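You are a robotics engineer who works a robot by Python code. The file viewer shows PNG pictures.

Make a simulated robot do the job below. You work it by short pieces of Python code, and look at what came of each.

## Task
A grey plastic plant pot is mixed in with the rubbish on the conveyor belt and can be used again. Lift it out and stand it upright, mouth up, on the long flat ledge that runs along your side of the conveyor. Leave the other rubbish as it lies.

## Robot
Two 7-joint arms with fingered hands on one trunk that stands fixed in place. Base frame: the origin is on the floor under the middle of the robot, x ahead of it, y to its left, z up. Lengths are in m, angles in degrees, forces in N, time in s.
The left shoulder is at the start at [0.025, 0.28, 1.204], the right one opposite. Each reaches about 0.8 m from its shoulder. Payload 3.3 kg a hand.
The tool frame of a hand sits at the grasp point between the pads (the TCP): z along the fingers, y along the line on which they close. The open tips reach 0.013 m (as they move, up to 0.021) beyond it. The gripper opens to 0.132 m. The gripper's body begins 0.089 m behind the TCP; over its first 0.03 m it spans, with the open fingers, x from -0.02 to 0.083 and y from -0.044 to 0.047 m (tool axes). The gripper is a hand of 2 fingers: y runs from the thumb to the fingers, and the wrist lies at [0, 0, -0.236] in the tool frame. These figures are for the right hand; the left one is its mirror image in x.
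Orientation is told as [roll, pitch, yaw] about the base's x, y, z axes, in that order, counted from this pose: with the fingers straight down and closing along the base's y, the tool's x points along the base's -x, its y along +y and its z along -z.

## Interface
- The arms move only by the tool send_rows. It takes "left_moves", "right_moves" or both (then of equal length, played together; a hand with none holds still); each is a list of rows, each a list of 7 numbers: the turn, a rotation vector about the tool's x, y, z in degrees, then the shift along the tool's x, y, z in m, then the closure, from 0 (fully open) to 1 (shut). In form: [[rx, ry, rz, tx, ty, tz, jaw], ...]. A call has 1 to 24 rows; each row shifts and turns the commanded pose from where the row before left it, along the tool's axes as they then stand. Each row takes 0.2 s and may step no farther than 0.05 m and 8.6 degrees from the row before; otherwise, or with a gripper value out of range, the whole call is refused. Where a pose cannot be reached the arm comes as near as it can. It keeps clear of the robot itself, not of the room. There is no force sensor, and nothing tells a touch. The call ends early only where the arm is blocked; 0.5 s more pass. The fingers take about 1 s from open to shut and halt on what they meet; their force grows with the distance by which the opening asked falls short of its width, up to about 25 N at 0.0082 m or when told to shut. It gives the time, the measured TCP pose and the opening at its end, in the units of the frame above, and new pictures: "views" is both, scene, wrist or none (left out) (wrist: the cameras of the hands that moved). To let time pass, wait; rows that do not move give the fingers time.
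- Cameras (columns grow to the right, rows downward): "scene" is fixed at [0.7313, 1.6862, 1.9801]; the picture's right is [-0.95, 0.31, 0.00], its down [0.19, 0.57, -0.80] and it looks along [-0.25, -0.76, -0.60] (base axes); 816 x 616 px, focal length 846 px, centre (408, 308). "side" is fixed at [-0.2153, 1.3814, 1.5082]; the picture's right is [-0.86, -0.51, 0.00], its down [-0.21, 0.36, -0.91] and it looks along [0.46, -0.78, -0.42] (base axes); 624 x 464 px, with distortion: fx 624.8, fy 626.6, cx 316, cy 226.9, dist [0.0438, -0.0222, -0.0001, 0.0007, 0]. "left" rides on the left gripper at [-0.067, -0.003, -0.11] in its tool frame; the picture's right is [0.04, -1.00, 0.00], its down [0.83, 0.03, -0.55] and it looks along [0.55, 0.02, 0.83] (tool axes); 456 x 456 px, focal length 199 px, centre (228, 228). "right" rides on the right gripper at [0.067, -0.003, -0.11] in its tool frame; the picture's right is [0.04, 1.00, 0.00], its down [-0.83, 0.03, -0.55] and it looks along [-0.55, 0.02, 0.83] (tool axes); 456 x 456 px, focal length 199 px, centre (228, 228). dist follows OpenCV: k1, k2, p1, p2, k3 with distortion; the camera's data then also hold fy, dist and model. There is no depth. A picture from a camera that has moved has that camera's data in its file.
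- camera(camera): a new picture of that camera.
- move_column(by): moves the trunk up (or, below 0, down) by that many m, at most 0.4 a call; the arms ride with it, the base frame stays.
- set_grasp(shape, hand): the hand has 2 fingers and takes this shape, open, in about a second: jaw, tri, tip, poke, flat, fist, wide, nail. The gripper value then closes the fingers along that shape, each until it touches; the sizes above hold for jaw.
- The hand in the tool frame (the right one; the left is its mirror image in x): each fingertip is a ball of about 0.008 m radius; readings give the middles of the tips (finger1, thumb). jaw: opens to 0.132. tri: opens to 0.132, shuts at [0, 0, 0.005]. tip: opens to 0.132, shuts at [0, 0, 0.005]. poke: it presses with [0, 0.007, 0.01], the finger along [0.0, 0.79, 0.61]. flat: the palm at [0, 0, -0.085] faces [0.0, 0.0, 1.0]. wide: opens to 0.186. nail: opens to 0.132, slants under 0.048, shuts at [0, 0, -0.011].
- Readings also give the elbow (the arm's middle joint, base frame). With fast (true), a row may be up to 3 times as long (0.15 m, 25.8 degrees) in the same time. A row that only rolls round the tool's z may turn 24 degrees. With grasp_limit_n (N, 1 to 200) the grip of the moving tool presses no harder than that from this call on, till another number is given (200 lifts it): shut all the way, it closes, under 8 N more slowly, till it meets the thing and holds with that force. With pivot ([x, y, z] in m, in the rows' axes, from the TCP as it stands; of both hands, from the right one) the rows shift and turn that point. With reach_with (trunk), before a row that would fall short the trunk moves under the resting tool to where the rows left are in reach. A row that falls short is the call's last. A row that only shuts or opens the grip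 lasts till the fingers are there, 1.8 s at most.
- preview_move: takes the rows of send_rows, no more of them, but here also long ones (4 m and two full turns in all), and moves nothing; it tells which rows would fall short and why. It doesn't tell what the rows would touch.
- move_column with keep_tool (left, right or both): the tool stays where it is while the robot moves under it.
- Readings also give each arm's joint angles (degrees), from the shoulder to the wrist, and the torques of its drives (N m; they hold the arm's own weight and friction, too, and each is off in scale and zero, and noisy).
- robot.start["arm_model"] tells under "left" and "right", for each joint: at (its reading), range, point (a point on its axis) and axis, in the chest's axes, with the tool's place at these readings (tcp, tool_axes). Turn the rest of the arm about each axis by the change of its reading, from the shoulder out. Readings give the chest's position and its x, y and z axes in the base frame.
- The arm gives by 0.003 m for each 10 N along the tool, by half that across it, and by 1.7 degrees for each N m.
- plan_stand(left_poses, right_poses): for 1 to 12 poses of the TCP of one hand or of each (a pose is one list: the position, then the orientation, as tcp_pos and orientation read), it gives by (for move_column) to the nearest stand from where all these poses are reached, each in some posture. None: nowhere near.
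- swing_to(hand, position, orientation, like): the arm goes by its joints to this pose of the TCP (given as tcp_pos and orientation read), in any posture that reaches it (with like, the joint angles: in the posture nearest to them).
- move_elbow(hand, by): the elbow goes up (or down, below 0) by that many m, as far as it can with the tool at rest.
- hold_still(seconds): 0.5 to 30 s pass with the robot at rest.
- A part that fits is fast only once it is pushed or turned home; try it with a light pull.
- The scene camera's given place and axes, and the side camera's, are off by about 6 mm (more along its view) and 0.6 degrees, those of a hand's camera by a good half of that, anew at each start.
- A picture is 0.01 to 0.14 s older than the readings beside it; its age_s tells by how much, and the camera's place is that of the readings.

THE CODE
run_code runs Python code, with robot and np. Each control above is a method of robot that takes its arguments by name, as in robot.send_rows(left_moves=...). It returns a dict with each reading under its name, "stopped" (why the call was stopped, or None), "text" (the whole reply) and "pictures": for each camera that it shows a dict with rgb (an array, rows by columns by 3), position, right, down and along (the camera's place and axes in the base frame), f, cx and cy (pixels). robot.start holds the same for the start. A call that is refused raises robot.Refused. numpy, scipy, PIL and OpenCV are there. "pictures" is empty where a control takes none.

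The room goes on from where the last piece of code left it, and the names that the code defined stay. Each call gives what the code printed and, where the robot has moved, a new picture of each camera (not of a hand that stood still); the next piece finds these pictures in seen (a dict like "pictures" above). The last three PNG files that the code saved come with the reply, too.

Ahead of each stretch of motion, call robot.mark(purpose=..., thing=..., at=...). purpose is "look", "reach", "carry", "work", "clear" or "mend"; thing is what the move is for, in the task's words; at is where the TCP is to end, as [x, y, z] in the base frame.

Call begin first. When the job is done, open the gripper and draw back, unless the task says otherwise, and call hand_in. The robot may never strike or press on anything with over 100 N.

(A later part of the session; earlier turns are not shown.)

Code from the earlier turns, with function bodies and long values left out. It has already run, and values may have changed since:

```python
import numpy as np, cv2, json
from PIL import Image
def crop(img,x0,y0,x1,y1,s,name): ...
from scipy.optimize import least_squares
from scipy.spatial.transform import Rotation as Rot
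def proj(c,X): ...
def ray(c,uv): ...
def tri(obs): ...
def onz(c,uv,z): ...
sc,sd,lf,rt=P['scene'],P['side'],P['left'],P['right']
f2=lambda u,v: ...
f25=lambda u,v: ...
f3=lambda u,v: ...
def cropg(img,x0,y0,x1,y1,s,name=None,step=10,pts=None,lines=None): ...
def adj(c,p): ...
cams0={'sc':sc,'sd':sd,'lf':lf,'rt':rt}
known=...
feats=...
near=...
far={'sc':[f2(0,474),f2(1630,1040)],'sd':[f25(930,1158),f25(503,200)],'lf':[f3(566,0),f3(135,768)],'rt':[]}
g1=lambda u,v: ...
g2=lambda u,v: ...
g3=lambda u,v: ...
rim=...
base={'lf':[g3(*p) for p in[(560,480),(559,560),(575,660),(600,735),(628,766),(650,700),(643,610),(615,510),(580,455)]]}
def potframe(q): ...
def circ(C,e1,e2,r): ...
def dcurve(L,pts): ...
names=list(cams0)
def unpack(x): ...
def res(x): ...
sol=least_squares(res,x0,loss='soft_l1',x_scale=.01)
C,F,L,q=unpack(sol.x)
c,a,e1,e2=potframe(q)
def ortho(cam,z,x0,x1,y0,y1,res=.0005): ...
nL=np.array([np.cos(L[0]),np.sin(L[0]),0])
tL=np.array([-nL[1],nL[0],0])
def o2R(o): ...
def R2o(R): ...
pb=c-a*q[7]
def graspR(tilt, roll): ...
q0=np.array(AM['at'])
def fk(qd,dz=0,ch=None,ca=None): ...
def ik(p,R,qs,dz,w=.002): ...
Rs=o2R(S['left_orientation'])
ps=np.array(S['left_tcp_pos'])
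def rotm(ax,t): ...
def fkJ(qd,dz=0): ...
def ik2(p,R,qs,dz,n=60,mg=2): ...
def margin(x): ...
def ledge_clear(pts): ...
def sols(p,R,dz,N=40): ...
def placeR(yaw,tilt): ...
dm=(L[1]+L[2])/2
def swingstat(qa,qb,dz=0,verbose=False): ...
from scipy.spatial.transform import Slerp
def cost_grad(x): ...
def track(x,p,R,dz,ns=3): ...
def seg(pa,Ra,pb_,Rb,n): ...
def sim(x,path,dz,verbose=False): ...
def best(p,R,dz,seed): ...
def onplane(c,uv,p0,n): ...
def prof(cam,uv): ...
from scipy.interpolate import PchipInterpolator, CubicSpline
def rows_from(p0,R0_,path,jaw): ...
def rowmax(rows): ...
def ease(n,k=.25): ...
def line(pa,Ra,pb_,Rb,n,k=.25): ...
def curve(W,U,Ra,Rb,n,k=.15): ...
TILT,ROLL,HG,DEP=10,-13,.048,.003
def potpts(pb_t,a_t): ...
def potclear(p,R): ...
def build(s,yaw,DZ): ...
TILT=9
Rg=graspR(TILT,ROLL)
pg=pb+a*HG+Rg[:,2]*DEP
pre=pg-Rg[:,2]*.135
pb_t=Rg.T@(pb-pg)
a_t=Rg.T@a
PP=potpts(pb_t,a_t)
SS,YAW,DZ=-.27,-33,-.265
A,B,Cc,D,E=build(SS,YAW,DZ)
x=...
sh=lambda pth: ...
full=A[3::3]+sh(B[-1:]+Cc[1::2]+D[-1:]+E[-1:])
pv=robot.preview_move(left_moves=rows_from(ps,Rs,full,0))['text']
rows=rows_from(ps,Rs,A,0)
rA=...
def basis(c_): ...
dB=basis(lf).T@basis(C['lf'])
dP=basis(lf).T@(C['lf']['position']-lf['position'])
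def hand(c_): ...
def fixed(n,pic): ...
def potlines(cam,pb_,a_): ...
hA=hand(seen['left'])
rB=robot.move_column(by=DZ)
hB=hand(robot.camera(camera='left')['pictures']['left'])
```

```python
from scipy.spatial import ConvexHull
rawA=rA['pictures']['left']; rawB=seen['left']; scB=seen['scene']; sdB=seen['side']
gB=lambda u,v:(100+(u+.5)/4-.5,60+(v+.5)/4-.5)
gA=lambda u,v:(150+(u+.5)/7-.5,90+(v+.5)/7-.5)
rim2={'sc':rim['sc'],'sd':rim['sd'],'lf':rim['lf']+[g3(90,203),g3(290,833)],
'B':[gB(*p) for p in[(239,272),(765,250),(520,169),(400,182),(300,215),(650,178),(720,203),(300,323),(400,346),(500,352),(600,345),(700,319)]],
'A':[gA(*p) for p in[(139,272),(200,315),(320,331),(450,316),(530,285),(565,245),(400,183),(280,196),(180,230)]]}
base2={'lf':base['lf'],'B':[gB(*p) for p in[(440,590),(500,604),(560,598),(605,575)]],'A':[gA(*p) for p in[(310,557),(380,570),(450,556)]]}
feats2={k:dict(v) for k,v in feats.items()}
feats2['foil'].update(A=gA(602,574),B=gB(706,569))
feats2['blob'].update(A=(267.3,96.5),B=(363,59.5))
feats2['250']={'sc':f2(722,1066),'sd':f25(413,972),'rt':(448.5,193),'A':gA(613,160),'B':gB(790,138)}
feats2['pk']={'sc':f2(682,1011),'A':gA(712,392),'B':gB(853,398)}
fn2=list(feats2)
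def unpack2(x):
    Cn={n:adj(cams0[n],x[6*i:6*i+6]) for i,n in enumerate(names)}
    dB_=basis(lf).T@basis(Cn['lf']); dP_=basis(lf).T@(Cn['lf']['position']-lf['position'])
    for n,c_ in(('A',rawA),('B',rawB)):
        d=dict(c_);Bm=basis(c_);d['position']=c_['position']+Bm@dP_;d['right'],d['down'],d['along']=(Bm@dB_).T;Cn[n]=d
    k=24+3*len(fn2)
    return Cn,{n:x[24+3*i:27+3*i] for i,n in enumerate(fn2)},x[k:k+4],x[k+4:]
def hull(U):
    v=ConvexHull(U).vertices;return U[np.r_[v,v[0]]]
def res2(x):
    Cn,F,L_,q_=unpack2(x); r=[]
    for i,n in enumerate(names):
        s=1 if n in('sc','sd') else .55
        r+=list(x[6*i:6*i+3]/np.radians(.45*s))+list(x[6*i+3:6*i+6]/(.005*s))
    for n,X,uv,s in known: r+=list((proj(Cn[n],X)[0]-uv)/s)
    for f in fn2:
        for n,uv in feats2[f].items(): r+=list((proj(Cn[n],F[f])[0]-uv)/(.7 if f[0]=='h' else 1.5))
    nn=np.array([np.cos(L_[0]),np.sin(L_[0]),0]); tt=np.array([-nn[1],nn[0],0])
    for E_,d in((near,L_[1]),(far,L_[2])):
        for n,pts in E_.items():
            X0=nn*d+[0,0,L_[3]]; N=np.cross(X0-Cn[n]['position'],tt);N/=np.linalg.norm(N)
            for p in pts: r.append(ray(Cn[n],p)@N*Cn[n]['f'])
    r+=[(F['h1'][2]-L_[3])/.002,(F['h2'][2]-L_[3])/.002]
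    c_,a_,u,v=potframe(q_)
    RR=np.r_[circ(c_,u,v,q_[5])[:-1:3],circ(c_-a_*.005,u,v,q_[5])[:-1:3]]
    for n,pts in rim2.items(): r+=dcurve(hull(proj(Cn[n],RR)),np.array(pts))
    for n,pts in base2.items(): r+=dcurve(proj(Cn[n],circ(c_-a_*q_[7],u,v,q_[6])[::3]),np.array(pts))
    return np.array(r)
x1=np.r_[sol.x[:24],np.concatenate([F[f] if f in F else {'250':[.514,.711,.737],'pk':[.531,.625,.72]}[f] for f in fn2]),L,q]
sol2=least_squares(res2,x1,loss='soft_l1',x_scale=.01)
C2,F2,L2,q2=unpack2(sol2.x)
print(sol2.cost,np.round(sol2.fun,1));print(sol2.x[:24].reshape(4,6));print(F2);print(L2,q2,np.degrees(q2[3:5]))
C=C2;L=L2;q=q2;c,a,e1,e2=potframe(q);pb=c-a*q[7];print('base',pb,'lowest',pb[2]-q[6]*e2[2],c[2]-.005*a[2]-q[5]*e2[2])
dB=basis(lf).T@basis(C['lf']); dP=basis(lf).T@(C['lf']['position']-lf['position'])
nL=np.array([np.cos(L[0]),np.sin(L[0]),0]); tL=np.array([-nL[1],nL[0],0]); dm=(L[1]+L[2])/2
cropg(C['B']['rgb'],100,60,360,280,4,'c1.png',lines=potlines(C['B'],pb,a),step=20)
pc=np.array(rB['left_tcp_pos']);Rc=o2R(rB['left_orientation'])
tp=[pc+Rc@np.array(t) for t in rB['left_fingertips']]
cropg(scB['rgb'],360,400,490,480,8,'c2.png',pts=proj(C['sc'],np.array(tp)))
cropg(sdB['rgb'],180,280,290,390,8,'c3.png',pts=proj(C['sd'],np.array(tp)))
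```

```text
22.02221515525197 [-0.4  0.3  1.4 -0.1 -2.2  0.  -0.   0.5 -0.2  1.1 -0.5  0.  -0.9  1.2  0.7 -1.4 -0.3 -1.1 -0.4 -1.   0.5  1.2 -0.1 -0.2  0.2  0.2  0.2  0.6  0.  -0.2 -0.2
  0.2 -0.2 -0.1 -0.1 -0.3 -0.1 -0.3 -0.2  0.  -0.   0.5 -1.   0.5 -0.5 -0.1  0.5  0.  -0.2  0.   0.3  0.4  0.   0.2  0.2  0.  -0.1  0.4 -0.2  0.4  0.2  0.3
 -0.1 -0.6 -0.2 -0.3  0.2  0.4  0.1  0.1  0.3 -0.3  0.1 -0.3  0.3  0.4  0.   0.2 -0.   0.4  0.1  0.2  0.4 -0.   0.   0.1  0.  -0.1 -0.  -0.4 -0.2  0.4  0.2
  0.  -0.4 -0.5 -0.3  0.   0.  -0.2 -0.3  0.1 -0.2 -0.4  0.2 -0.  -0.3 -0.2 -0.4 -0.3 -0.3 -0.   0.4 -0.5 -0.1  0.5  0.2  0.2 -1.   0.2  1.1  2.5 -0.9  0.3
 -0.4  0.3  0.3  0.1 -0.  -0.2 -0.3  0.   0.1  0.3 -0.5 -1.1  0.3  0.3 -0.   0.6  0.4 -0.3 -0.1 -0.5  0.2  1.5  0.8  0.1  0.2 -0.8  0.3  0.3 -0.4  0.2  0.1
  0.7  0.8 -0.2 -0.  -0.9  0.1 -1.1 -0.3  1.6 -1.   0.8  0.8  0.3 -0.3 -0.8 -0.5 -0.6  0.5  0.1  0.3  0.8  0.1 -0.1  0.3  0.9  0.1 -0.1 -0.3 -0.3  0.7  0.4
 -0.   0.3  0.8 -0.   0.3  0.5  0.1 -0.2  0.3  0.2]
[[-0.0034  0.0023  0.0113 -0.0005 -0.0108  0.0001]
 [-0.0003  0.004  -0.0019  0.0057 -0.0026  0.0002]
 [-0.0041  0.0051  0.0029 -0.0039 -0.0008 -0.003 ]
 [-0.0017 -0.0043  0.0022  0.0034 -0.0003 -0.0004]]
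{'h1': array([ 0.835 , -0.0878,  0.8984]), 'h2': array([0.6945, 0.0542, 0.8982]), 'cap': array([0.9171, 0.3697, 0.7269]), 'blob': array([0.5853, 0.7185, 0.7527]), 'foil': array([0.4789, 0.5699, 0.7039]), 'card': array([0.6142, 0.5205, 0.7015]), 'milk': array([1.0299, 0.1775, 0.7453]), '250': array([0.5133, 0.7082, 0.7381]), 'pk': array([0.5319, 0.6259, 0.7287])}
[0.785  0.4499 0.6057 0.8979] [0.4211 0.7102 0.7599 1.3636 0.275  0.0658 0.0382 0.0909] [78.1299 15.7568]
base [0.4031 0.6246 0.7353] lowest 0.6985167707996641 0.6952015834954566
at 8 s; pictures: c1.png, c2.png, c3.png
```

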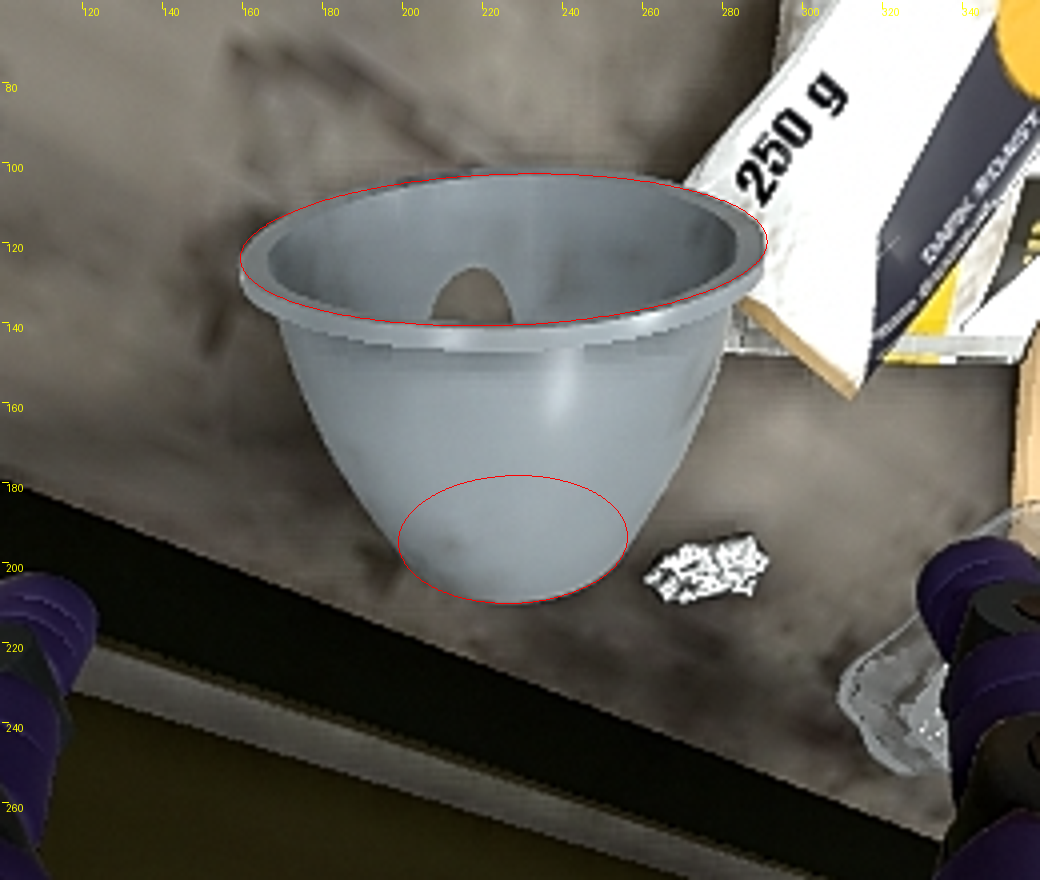

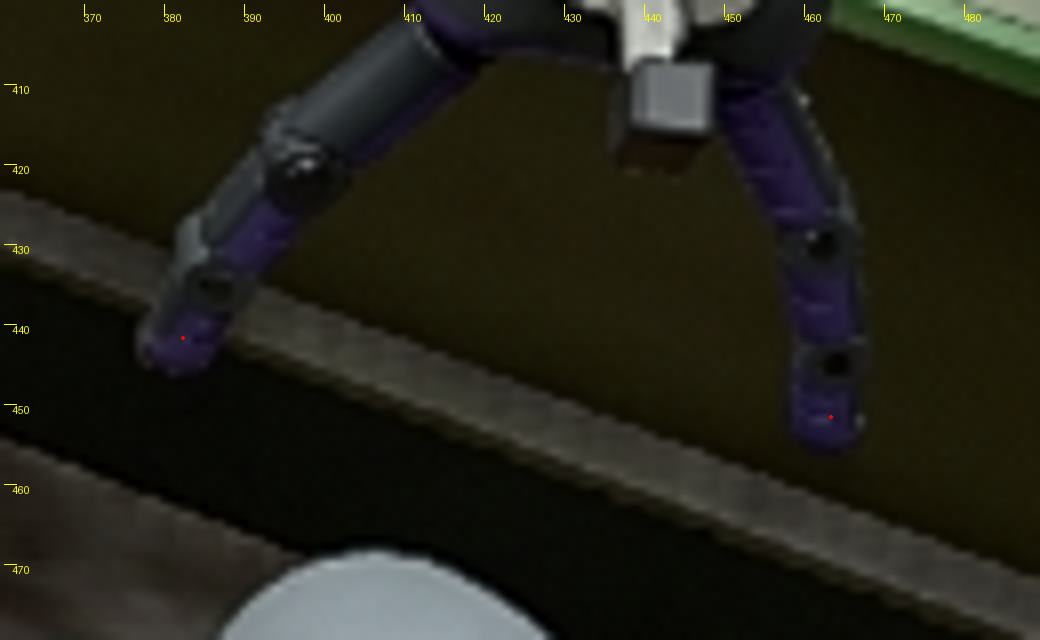

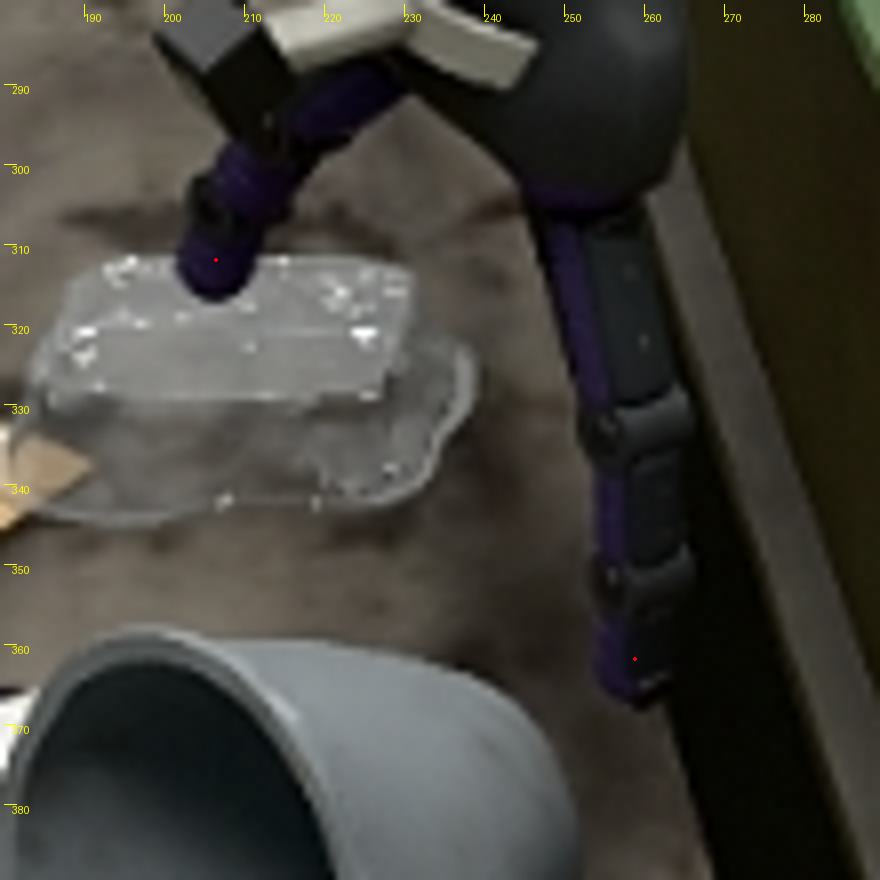

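```python
CH=np.array(rB['chest position']);CA=np.array(rB['chest axes']).T
qn=np.array(rB['left_joint angles']);print(fkJ(qn)[0],pc)
print(robot.preview_move(left_moves=[[0,0,0,0,0,0,0]])['text'],tp)
Rg=graspR(TILT,ROLL); pg=pb+a*HG+Rg[:,2]*DEP; pre=pg-Rg[:,2]*.135
pb_t=Rg.T@(pb-pg);a_t=Rg.T@a; PP=potpts(pb_t,a_t)
for s,yaw in((-.27,-33),(-.30,-33),(-.30,-25),(-.27,-42)):
    A,B,Cc,D,E=build(s,yaw,0); B=line(pc,Rc,pg,Rg,5); x=qn.copy();print(s,yaw)
    for pth in(B,Cc,D,E):
        x,m,e,cl=sim(x,pth,0);print('  ',np.round(x),'m%.0f e%.3f c%.3f'%(m,e,cl),np.round(fkJ(x)[2][3],2))
    print(robot.preview_move(left_moves=rows_from(pc,Rc,B[-1:]+Cc[1::2]+D[-1:]+E[-1:],0))['text'])
```

```text
[0.3771 0.6597 0.8816] [0.3798 0.6625 0.8784]
every row is in reach
left fingertips at the last pose, as now bent (base frame): [[0.312, 0.682, 0.857], [0.452, 0.644, 0.889]] [array([0.3105, 0.6813, 0.8575]), array([0.4518, 0.644 , 0.8897])]
-0.27 -33
   [-20. 128.  -9.  69. -41.  40. -93.] m7 e0.000 c0.114 [0.17 0.51 1.07]
   [ -26.  129.   42.  121.   -3.  -20. -149.] m13 e0.000 c0.111 [0.19 0.5  1.08]
   [ -33.  127.   41.  122.    3.  -23. -156.] m16 e0.000 c0.076 [0.2  0.5  1.06]
   [   1.  101.   36.  138.  -26.  -11. -150.] m6 e0.000 c0.085 [0.09 0.56 1.  ]
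every row is in reach
left fingertips at the last pose, as now bent (base frame): [[0.512, 0.304, 0.992], [0.431, 0.179, 0.991]]
-0.3 -33
   [-20. 128.  -9.  69. -41.  40. -93.] m7 e0.000 c0.114 [0.17 0.51 1.07]
   [ -33.  133.   48.  116.   -4.  -20. -149.] m13 e0.000 c0.111 [0.21 0.48 1.08]
   [ -38.  132.   47.  117.    1.  -24. -154.] m15 e0.000 c0.076 [0.22 0.48 1.06]
   [ -11.  109.   42.  136.  -20.  -15. -149.] m8 e0.000 c0.085 [0.11 0.55 1.03]
every row is in reach
left fingertips at the last pose, as now bent (base frame): [[0.533, 0.283, 0.992], [0.452, 0.158, 0.991]]
-0.3 -25
   [-20. 128.  -9.  69. -41.  40. -93.] m7 e0.000 c0.114 [0.17 0.51 1.07]
   [ -35.  135.   56.  119.  -17.  -33. -140.] m12 e0.000 c0.111 [0.22 0.47 1.08]
   [ -41.  134.   55.  121.  -11.  -37. -147.] m13 e0.000 c0.076 [0.24 0.47 1.06]
   [ -16.  116.   55.  143.  -34.  -30. -131.] m1 e0.000 c0.085 [0.14 0.53 1.06]
every row is in reach
left fingertips at the last pose, as now bent (base frame): [[0.517, 0.275, 0.992], [0.454, 0.14, 0.991]]
-0.27 -42
   [-20. 128.  -9.  69. -41.  40. -93.] m7 e0.000 c0.114 [0.17 0.51 1.07]
   [ -26.  128.   35.  114.    7.   -5. -154.] m13 e0.000 c0.111 [0.19 0.5  1.08]
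   [ -31.  128.   33.  116.   12.   -8. -159.] m13 e0.000 c0.076 [0.2  0.5  1.07]
   [  11.  103.   17.  127.  -14.    7. -160.] m12 e0.000 c0.085 [0.08 0.56 1.01]
every row is in reach
left fingertips at the last pose, as now bent (base frame): [[0.532, 0.311, 0.992], [0.432, 0.201, 0.992]]
at 8 s; pictures: scene, side
```

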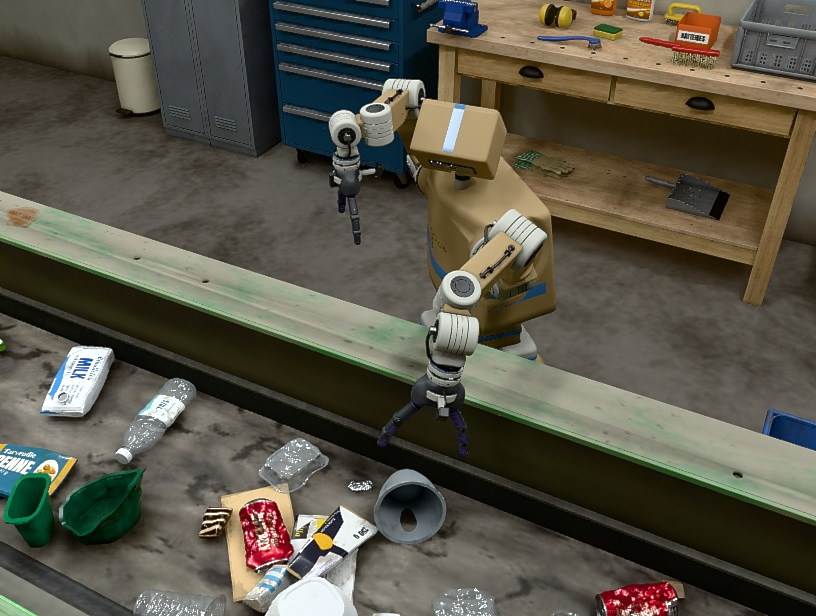

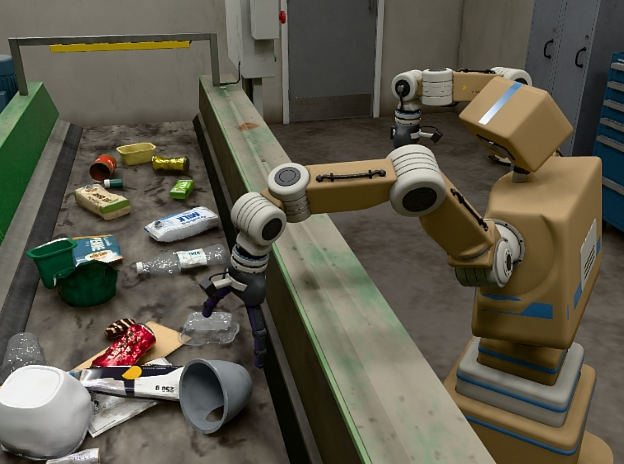

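```python
SS,YAW=-.29,-38
pcmd=pc+[.0007,.0003,-.0006]
B=line(pcmd,Rc,pg,Rg,6,k=.35); rows=rows_from(pcmd,Rc,B,0); print(rowmax(rows),pg,R2o(Rg))
robot.mark(purpose='reach',thing='grey plastic plant pot',at=[float(v) for v in pg])
rG=robot.send_rows(left_moves=rows,views='both'); print(rG['text'])
cmd=B[-1]
hG=hand(rG['pictures']['left'])
cropg(hG['rgb'],0,0,456,456,2,'c1.png',lines=potlines(hG,pb,a),step=50)
cropg(rG['pictures']['scene']['rgb'],340,420,480,570,6,'c2.png',lines=potlines(C['sc'],pb,a))
cropg(rG['pictures']['side']['rgb'],150,300,290,460,6,'c3.png',lines=potlines(C['sd'],pb,a))
```

```text
(np.float64(0.15), np.float64(0.0308)) [0.4133 0.67   0.7454] [-12.5983  -6.9795  76.0982]
time: 10.0
left_tcp_pos: [0.4142, 0.669, 0.7449]
left_orientation: [-12.7, -7.1, 76.2]
left_grip_width: 0.1319
left_shape: jaw
left_fingertips: [[0.0002, 0.0746, 0.005], [0.0, -0.075, 0.005]]
left_joint angles: [-18.1, 132.0, -18.8, 73.1, -27.9, 41.8, -83.8]
left_joint torques: [8.13, 13.23, 2.09, -4.02, 0.35, -0.1, 0.08]
left_elbow: [0.1671, 0.5041, 1.0901]
right_tcp_pos: [0.3456, 0.002, 0.9556]
right_orientation: [-0.1, 0.0, 0.0]
right_grip_width: 0.1319
right_shape: jaw
right_fingertips: [[0.0, 0.0739, 0.0053], [0.0002, -0.0745, 0.0052]]
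right_joint angles: [169.9, -20.5, -126.1, 64.4, -63.8, 84.8, 82.6]
right_joint torques: [7.17, 8.06, 0.43, -5.26, -0.02, -0.02, 0.01]
right_elbow: [0.1643, -0.1567, 1.1781]
left joints allow a turn about the tool's z of: [130.0, -290.0]
trunk travel left (down, up): [-0.22, 0.541]
chest position: [0.039, 0.0023, 0.939]
chest axes: [[0.985, -0.0005, -0.1728], [0.0, 1.0, -0.0029], [0.1728, 0.0029, 0.985]]
Traceback (most recent call last):
  File "code19", line 11, in <module>
    cropg(rG['pictures']['side']['rgb'],150,300,290,460,6,'c3.png',lines=potlines(C['sd'],pb,a))
          ~~~~~~~~~~~~~~^^^^^^^^
KeyError: 'side'
at 10 s; pictures: scene, left, side, c1.png, c2.png
```

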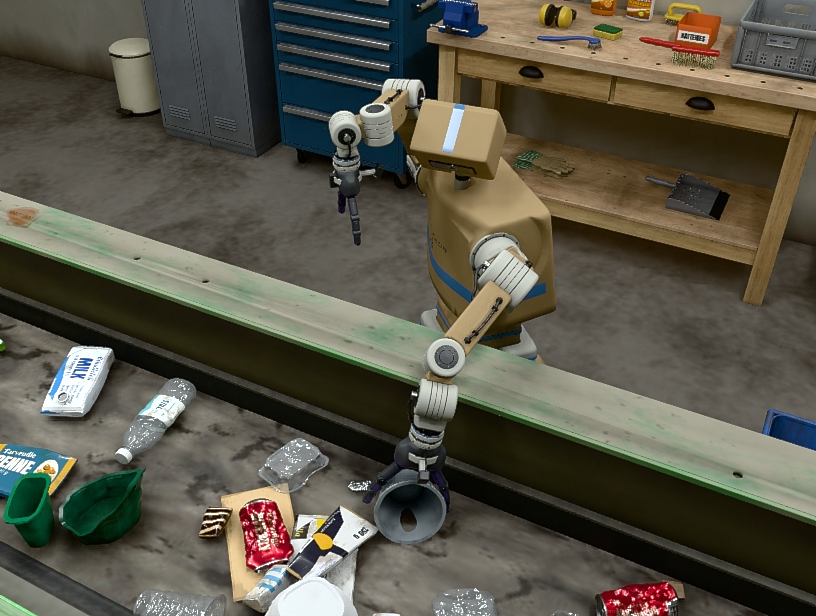

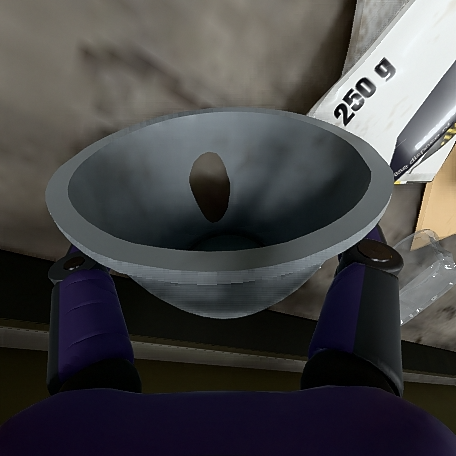

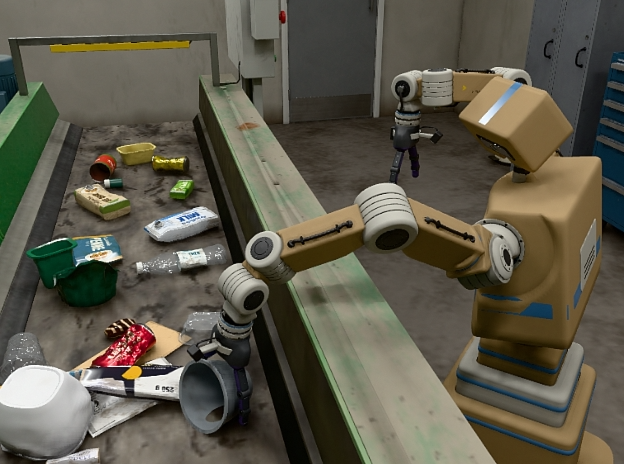

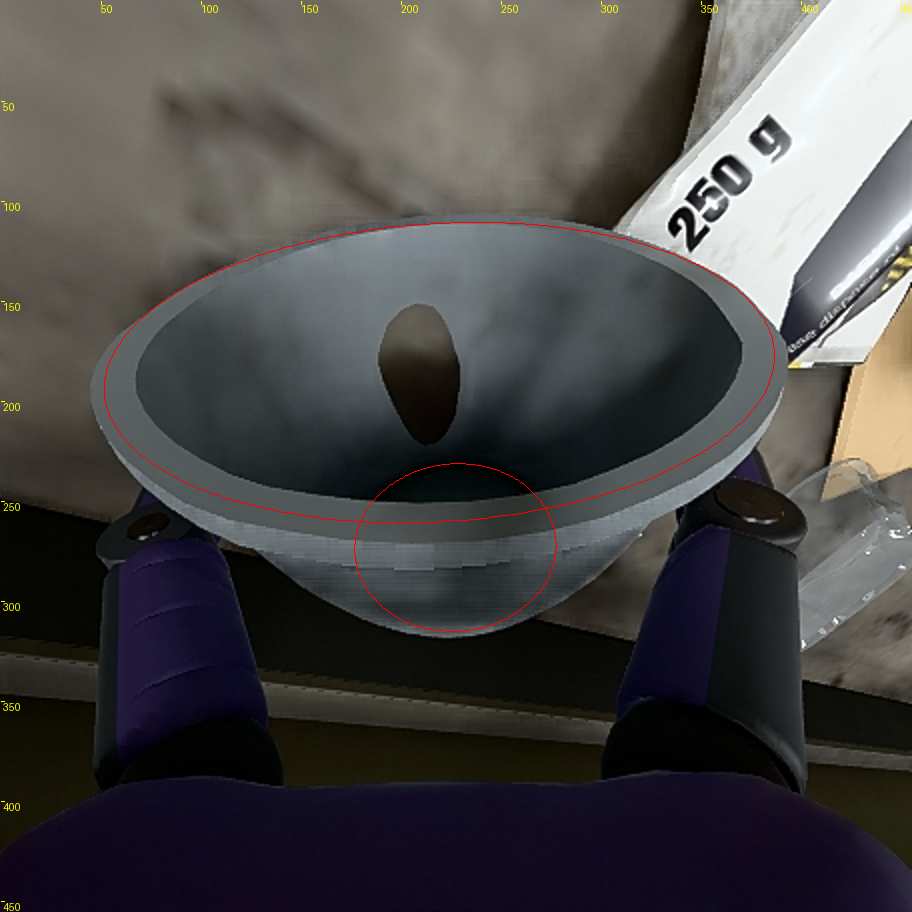

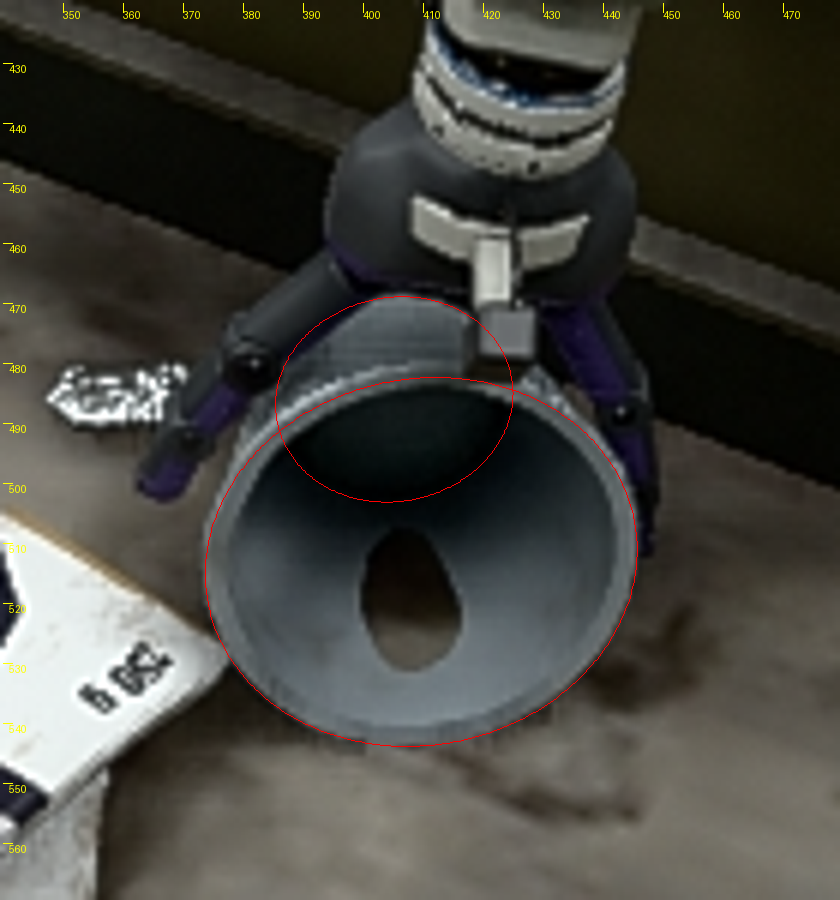

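```python
picG=dict(seen)
rC=robot.send_rows(left_moves=[[0,0,0,0,0,0,1]],grasp_limit_n=12,views='wrist'); print(rC['text'])
picC={n:robot.camera(camera=n)['pictures'][n] for n in('scene','side','left')}
cropg(picC['scene']['rgb'],340,420,480,570,6,'c2.png',lines=potlines(C['sc'],pb,a))
cropg(picC['side']['rgb'],150,300,290,460,6,'c3.png',lines=potlines(C['sd'],pb,a))
```

```text
time: 11.7
left_tcp_pos: [0.4141, 0.6695, 0.7449]
left_orientation: [-12.7, -7.2, 76.2]
left_grip_width: 0.1025
left_shape: jaw
left_fingertips: [[0.0006, 0.057, 0.0055], [0.0008, -0.0602, 0.0045]]
left_joint angles: [-18.1, 132.0, -18.8, 73.1, -27.9, 41.8, -83.9]
left_joint torques: [8.18, 12.54, 1.93, -3.88, 0.35, -0.21, 0.03]
left_elbow: [0.1663, 0.5033, 1.0878]
right_tcp_pos: [0.3456, 0.002, 0.9556]
right_orientation: [-0.1, 0.0, 0.0]
right_grip_width: 0.1319
right_shape: jaw
right_fingertips: [[0.0, 0.0739, 0.0053], [0.0002, -0.0745, 0.0052]]
right_joint angles: [169.9, -20.5, -126.1, 64.4, -63.9, 84.8, 82.6]
right_joint torques: [7.3, 8.04, 0.09, -5.28, -0.03, 0.01, -0.01]
right_elbow: [0.1643, -0.1567, 1.1781]
left joints allow a turn about the tool's z of: [130.0, -290.0]
trunk travel left (down, up): [-0.22, 0.541]
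chest position: [0.039, 0.0023, 0.939]
chest axes: [[0.985, -0.0005, -0.1728], [0.0, 1.0, -0.0029], [0.1728, 0.0029, 0.985]]
at 12 s; pictures: scene, left, side, c2.png, c3.png
```

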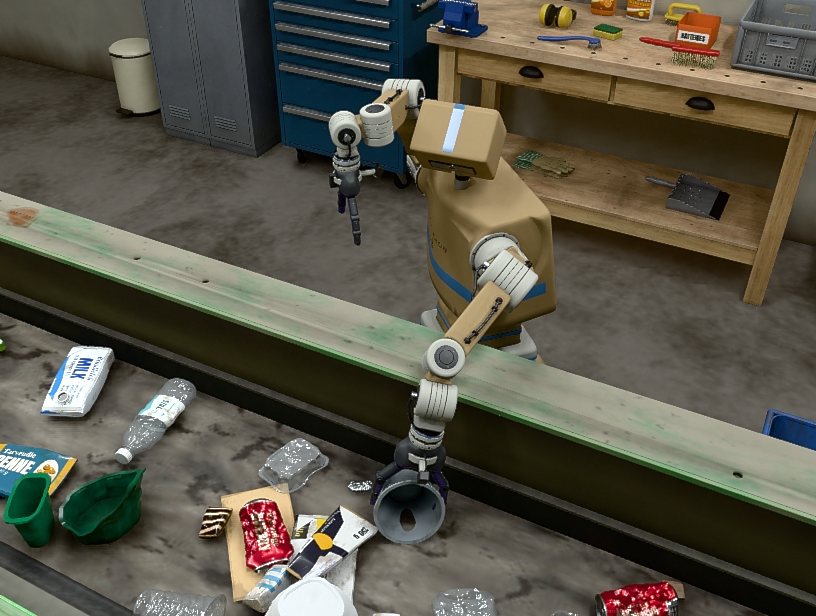

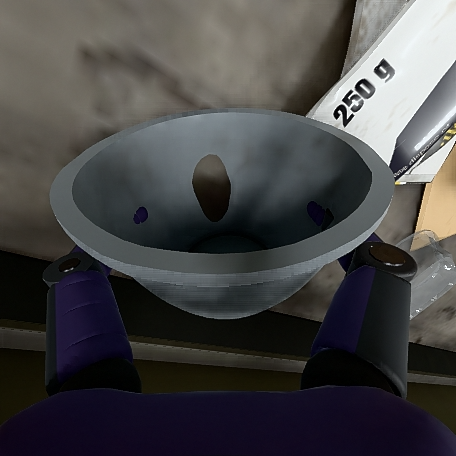

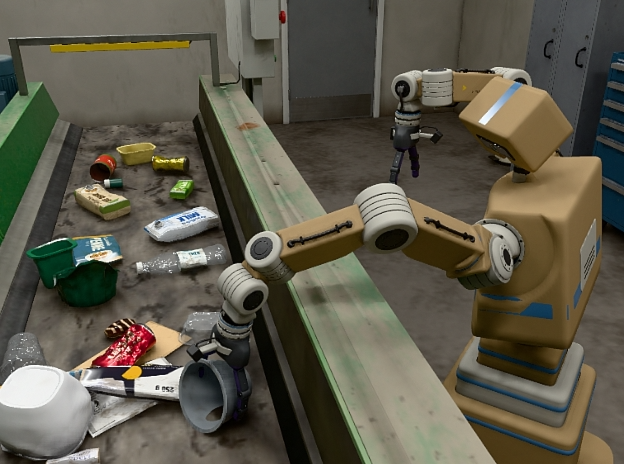

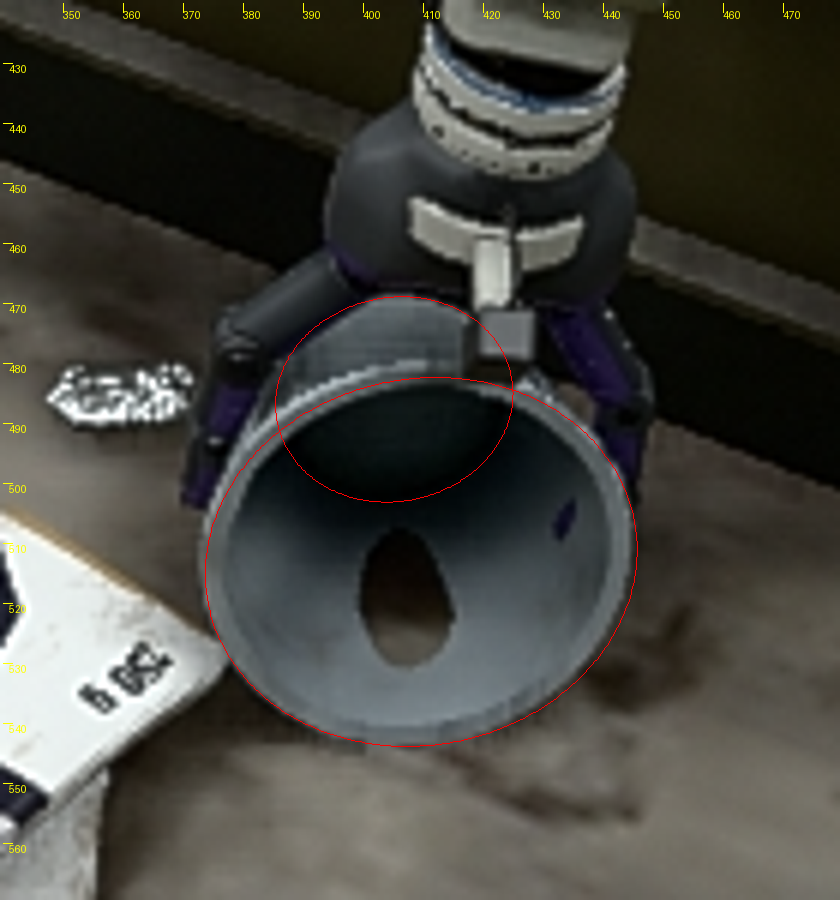

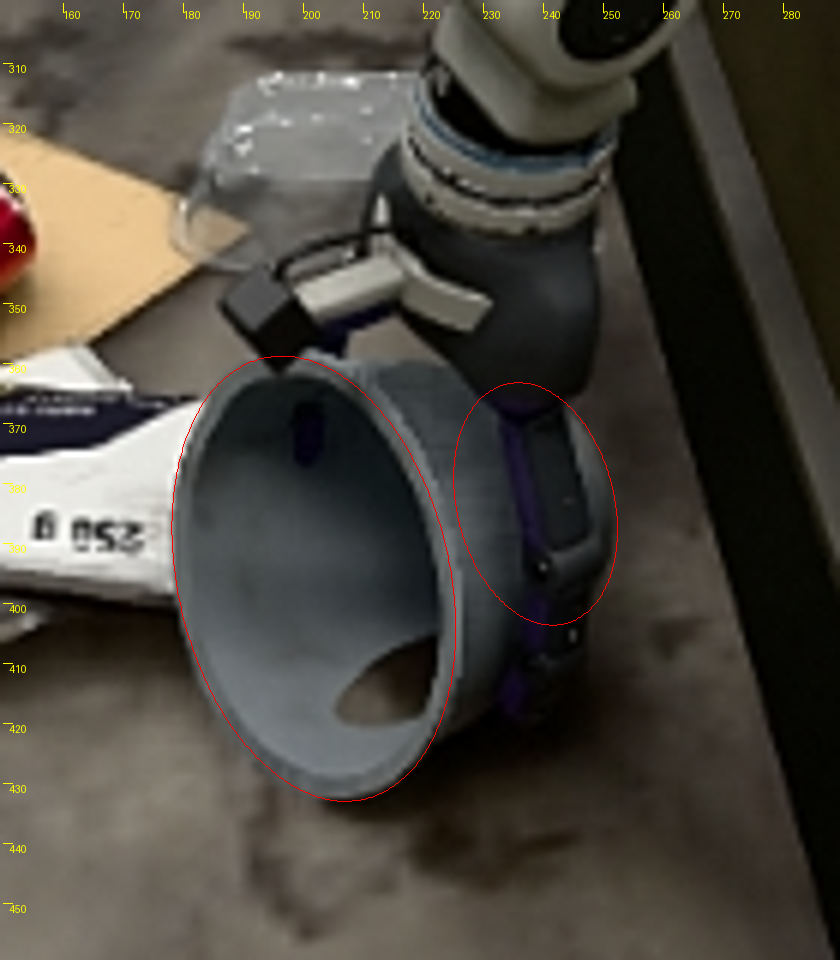

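```python
Rp=placeR(YAW,TILT); spot=nL*dm+tL*SS+[0,0,L[3]]; pl=spot-Rp@pb_t; hov=pl+[0,0,.03]
robot.mark(purpose='carry',thing='grey plastic plant pot',at=[float(v) for v in pl])
path=[(pg+[-.002*k/4,0,z],Rg) for k,z in enumerate((.008,.024,.048,.075),1)]
rL=robot.send_rows(left_moves=rows_from(*cmd,path,1),views='wrist'); print(rL['text'][:420]); cmd=path[-1]
a_=picC['left']['rgb'];b_=rL['pictures']['left']['rgb']
Image.fromarray(np.hstack([a_,b_])).resize((1824,912)).save('c1.png')
```

```text
time: 13.0
left_tcp_pos: [0.4106, 0.671, 0.8207]
left_orientation: [-12.6, -7.0, 76.1]
left_grip_width: 0.0973
left_shape: jaw
left_fingertips: [[0.0004, 0.0556, 0.0058], [-0.0006, -0.0558, 0.0047]]
left_joint angles: [-13.4, 138.4, -22.2, 68.0, -30.5, 53.1, -85.4]
left_joint torques: [8.11, 13.04, 1.51, -4.36, 0.38, -0.15, -0.01]
left_elbow: [0.1605, 0.4824, 1.1202]
right_tcp_pos: [0.3456, 0.002, 0.9555]
right_orien
at 13 s; pictures: scene, left, side, c1.png
```

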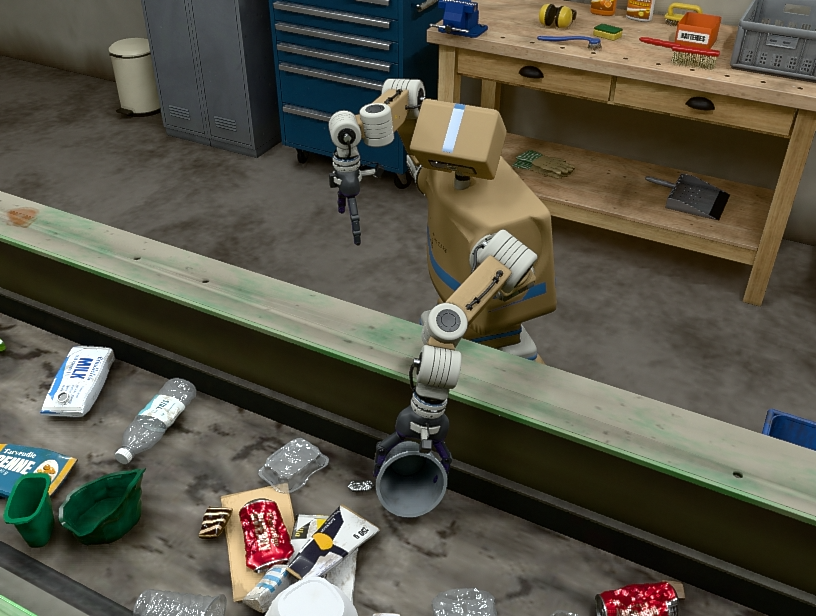

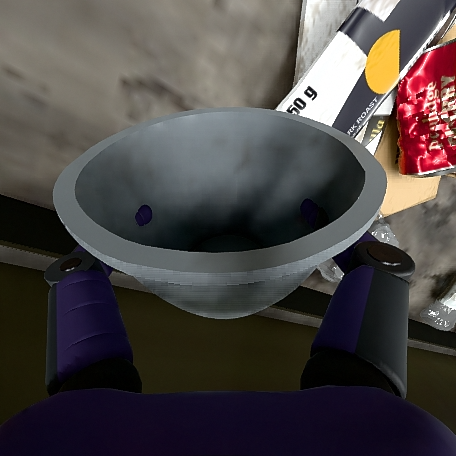

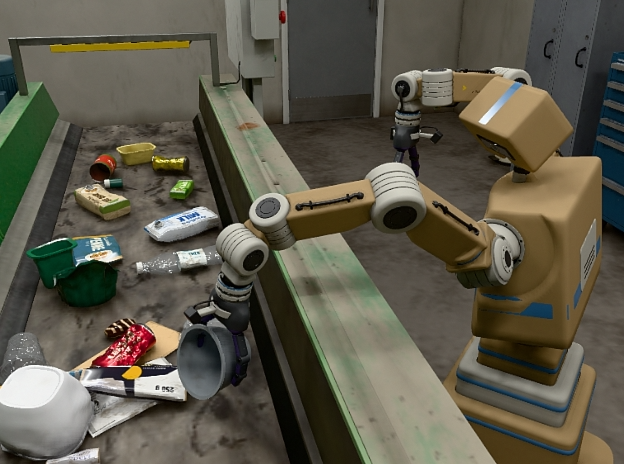

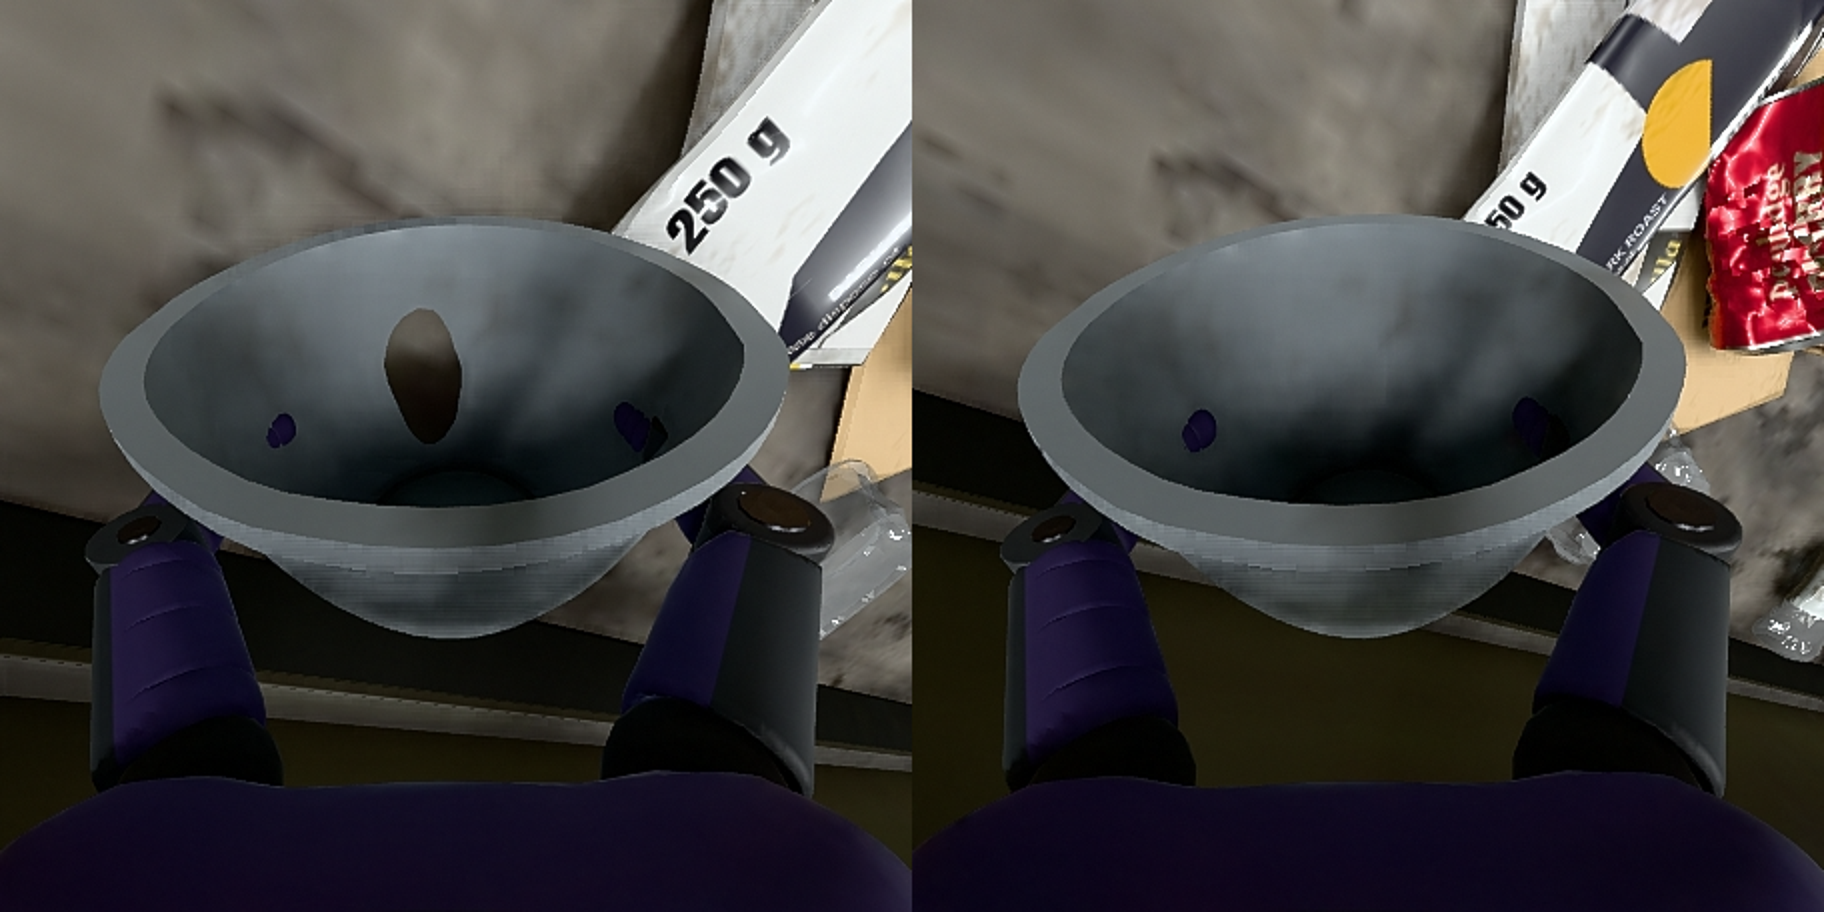

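```python
picL=dict(seen)
now=robot.camera(camera='left'); pn=now['pictures']['left']; print(now.get('time'),list(now.keys()))
def edgefit(img,cam,qinit,radii,iters=4,win=7):
    # fit the rim's top face (outer and inner edge) to picture edges
    g=cv2.GaussianBlur(img.astype(np.float32),(0,0),1.0); qq=np.array(qinit,float)
    from scipy.ndimage import map_coordinates as mc
    for it in range(iters):
        c_,a_,u,v=frame_t(qq);obs=[]
        for k,r in enumerate((radii[0],qq[5])):
            U=proj(cam,circ(c_,u,v,r));pts=[]
            for i in range(0,360,4):
                t=U[i+1]-U[i];n=np.array([t[1],-t[0]]);n/=np.linalg.norm(n);s=np.arange(-win,win+.1,.25)
                Pn=U[i]+s[:,None]*n;val=np.stack([mc(g[...,ch],[Pn[:,1],Pn[:,0]],order=1) for ch in range(3)],1)
                gr=np.linalg.norm(np.gradient(val,axis=0),axis=1);j=(gr*np.exp(-(s/win)**2/2)).argmax()
                if gr[j]>1.0: pts.append(Pn[j])
            obs.append(np.array(pts))
        def r_(x):
            c_,a_,u,v=frame_t(x)
            return np.r_[dcurve(proj(cam,circ(c_,u,v,radii[0])[::3]),obs[0]),dcurve(proj(cam,circ(c_,u,v,x[5])[::3]),obs[1])]
        s_=least_squares(r_,qq,loss='cauchy',x_scale=.01);qq=s_.x;win=max(2.5,win*.6)
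    return qq,np.median(np.abs(s_.fun))
def frame_t(x):
    a_=np.array([-1,x[3],x[4]]);a_/=np.linalg.norm(a_);u=np.cross(a_,[0,1,0]);u/=np.linalg.norm(u);return x[:3],a_,u,np.cross(a_,u)
def tocam_tool(cam,p,R):
    d=dict(cam);d['position']=R.T@(cam['position']-p)
    for k in('right','down','along'): d[k]=R.T@cam[k]
    return d
camT=tocam_tool(hand(picC['left']),np.array(rC['left_tcp_pos']),o2R(rC['left_orientation']));print(camT['position'])
def manual(pts_o,pts_i,x0):
    def r_(x):
        c_,a_,u,v=frame_t(x)
        return np.r_[dcurve(proj(camT,circ(c_,u,v,.0665)[::3]),np.array(pts_o)),dcurve(proj(camT,circ(c_,u,v,x[5])[::3]),np.array(pts_i))]
    return least_squares(r_,x0,x_scale=.01).x
xi=np.r_[pb_t+a_t*q[7],0,a_t[2]/-a_t[0],.06]
xi=manual([f2(*p) for p in[(100,390),(788,365),(480,216),(440,548),(230,265),(700,265),(220,510),(680,495)]],[f2(*p) for p in[(145,380),(744,350),(440,506),(480,225)]],xi)
ims=[]
for nm,im in(('open',picG['left']['rgb']),('closed',picC['left']['rgb']),('lift',rL['pictures']['left']['rgb']),('after',picL['left']['rgb']),('now',pn['rgb'])):
    xx,e=edgefit(im,camT,xi,[.0665],win=9);c_,a_,u,v=frame_t(xx)
    print(nm,'rim',c_,'axis',a_,'tilt %.1f'%np.degrees(np.arcsin(-a_[2])),'ri %.4f err %.2f'%(xx[5],e),'axis at x=0',c_-a_*c_[0]/a_[0])
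    if nm in('closed','now'): ims.append(np.array(cropg(im,20,80,430,340,2,None,step=0,lines=[proj(camT,circ(c_,u,v,r)) for r in(.0665,xx[5])]+[proj(camT,circ(c_-a_*q[7],u,v,q[6]))])))
xnow=xx
Image.fromarray(np.vstack(ims)).save('c1.png')
```

```text
None ['stopped', 'text', 'taken', 'pictures']
[-0.0633 -0.0036 -0.1075]
open rim [-0.0428  0.0009 -0.0119] axis [-0.9868 -0.0013 -0.1618] tilt 9.3 ri 0.0605 err 0.77 axis at x=0 [ 0.      0.0009 -0.0049]
closed rim [-0.0421 -0.0001 -0.0117] axis [-0.9859 -0.0073 -0.167 ] tilt 9.6 ri 0.0604 err 0.78 axis at x=0 [ 0.      0.0002 -0.0046]
lift rim [-0.0416  0.0008 -0.01  ] axis [-0.9825 -0.0057 -0.186 ] tilt 10.7 ri 0.0601 err 0.71 axis at x=0 [ 0.      0.001  -0.0021]
after rim [-0.0416  0.0008 -0.01  ] axis [-0.9824 -0.0057 -0.1866] tilt 10.8 ri 0.0601 err 0.74 axis at x=0 [ 0.      0.001  -0.0021]
now rim [-0.0416  0.0008 -0.01  ] axis [-0.9824 -0.0061 -0.1865] tilt 10.8 ri 0.0601 err 0.72 axis at x=0 [ 0.      0.001  -0.0021]
at 13 s; pictures: c1.png
```

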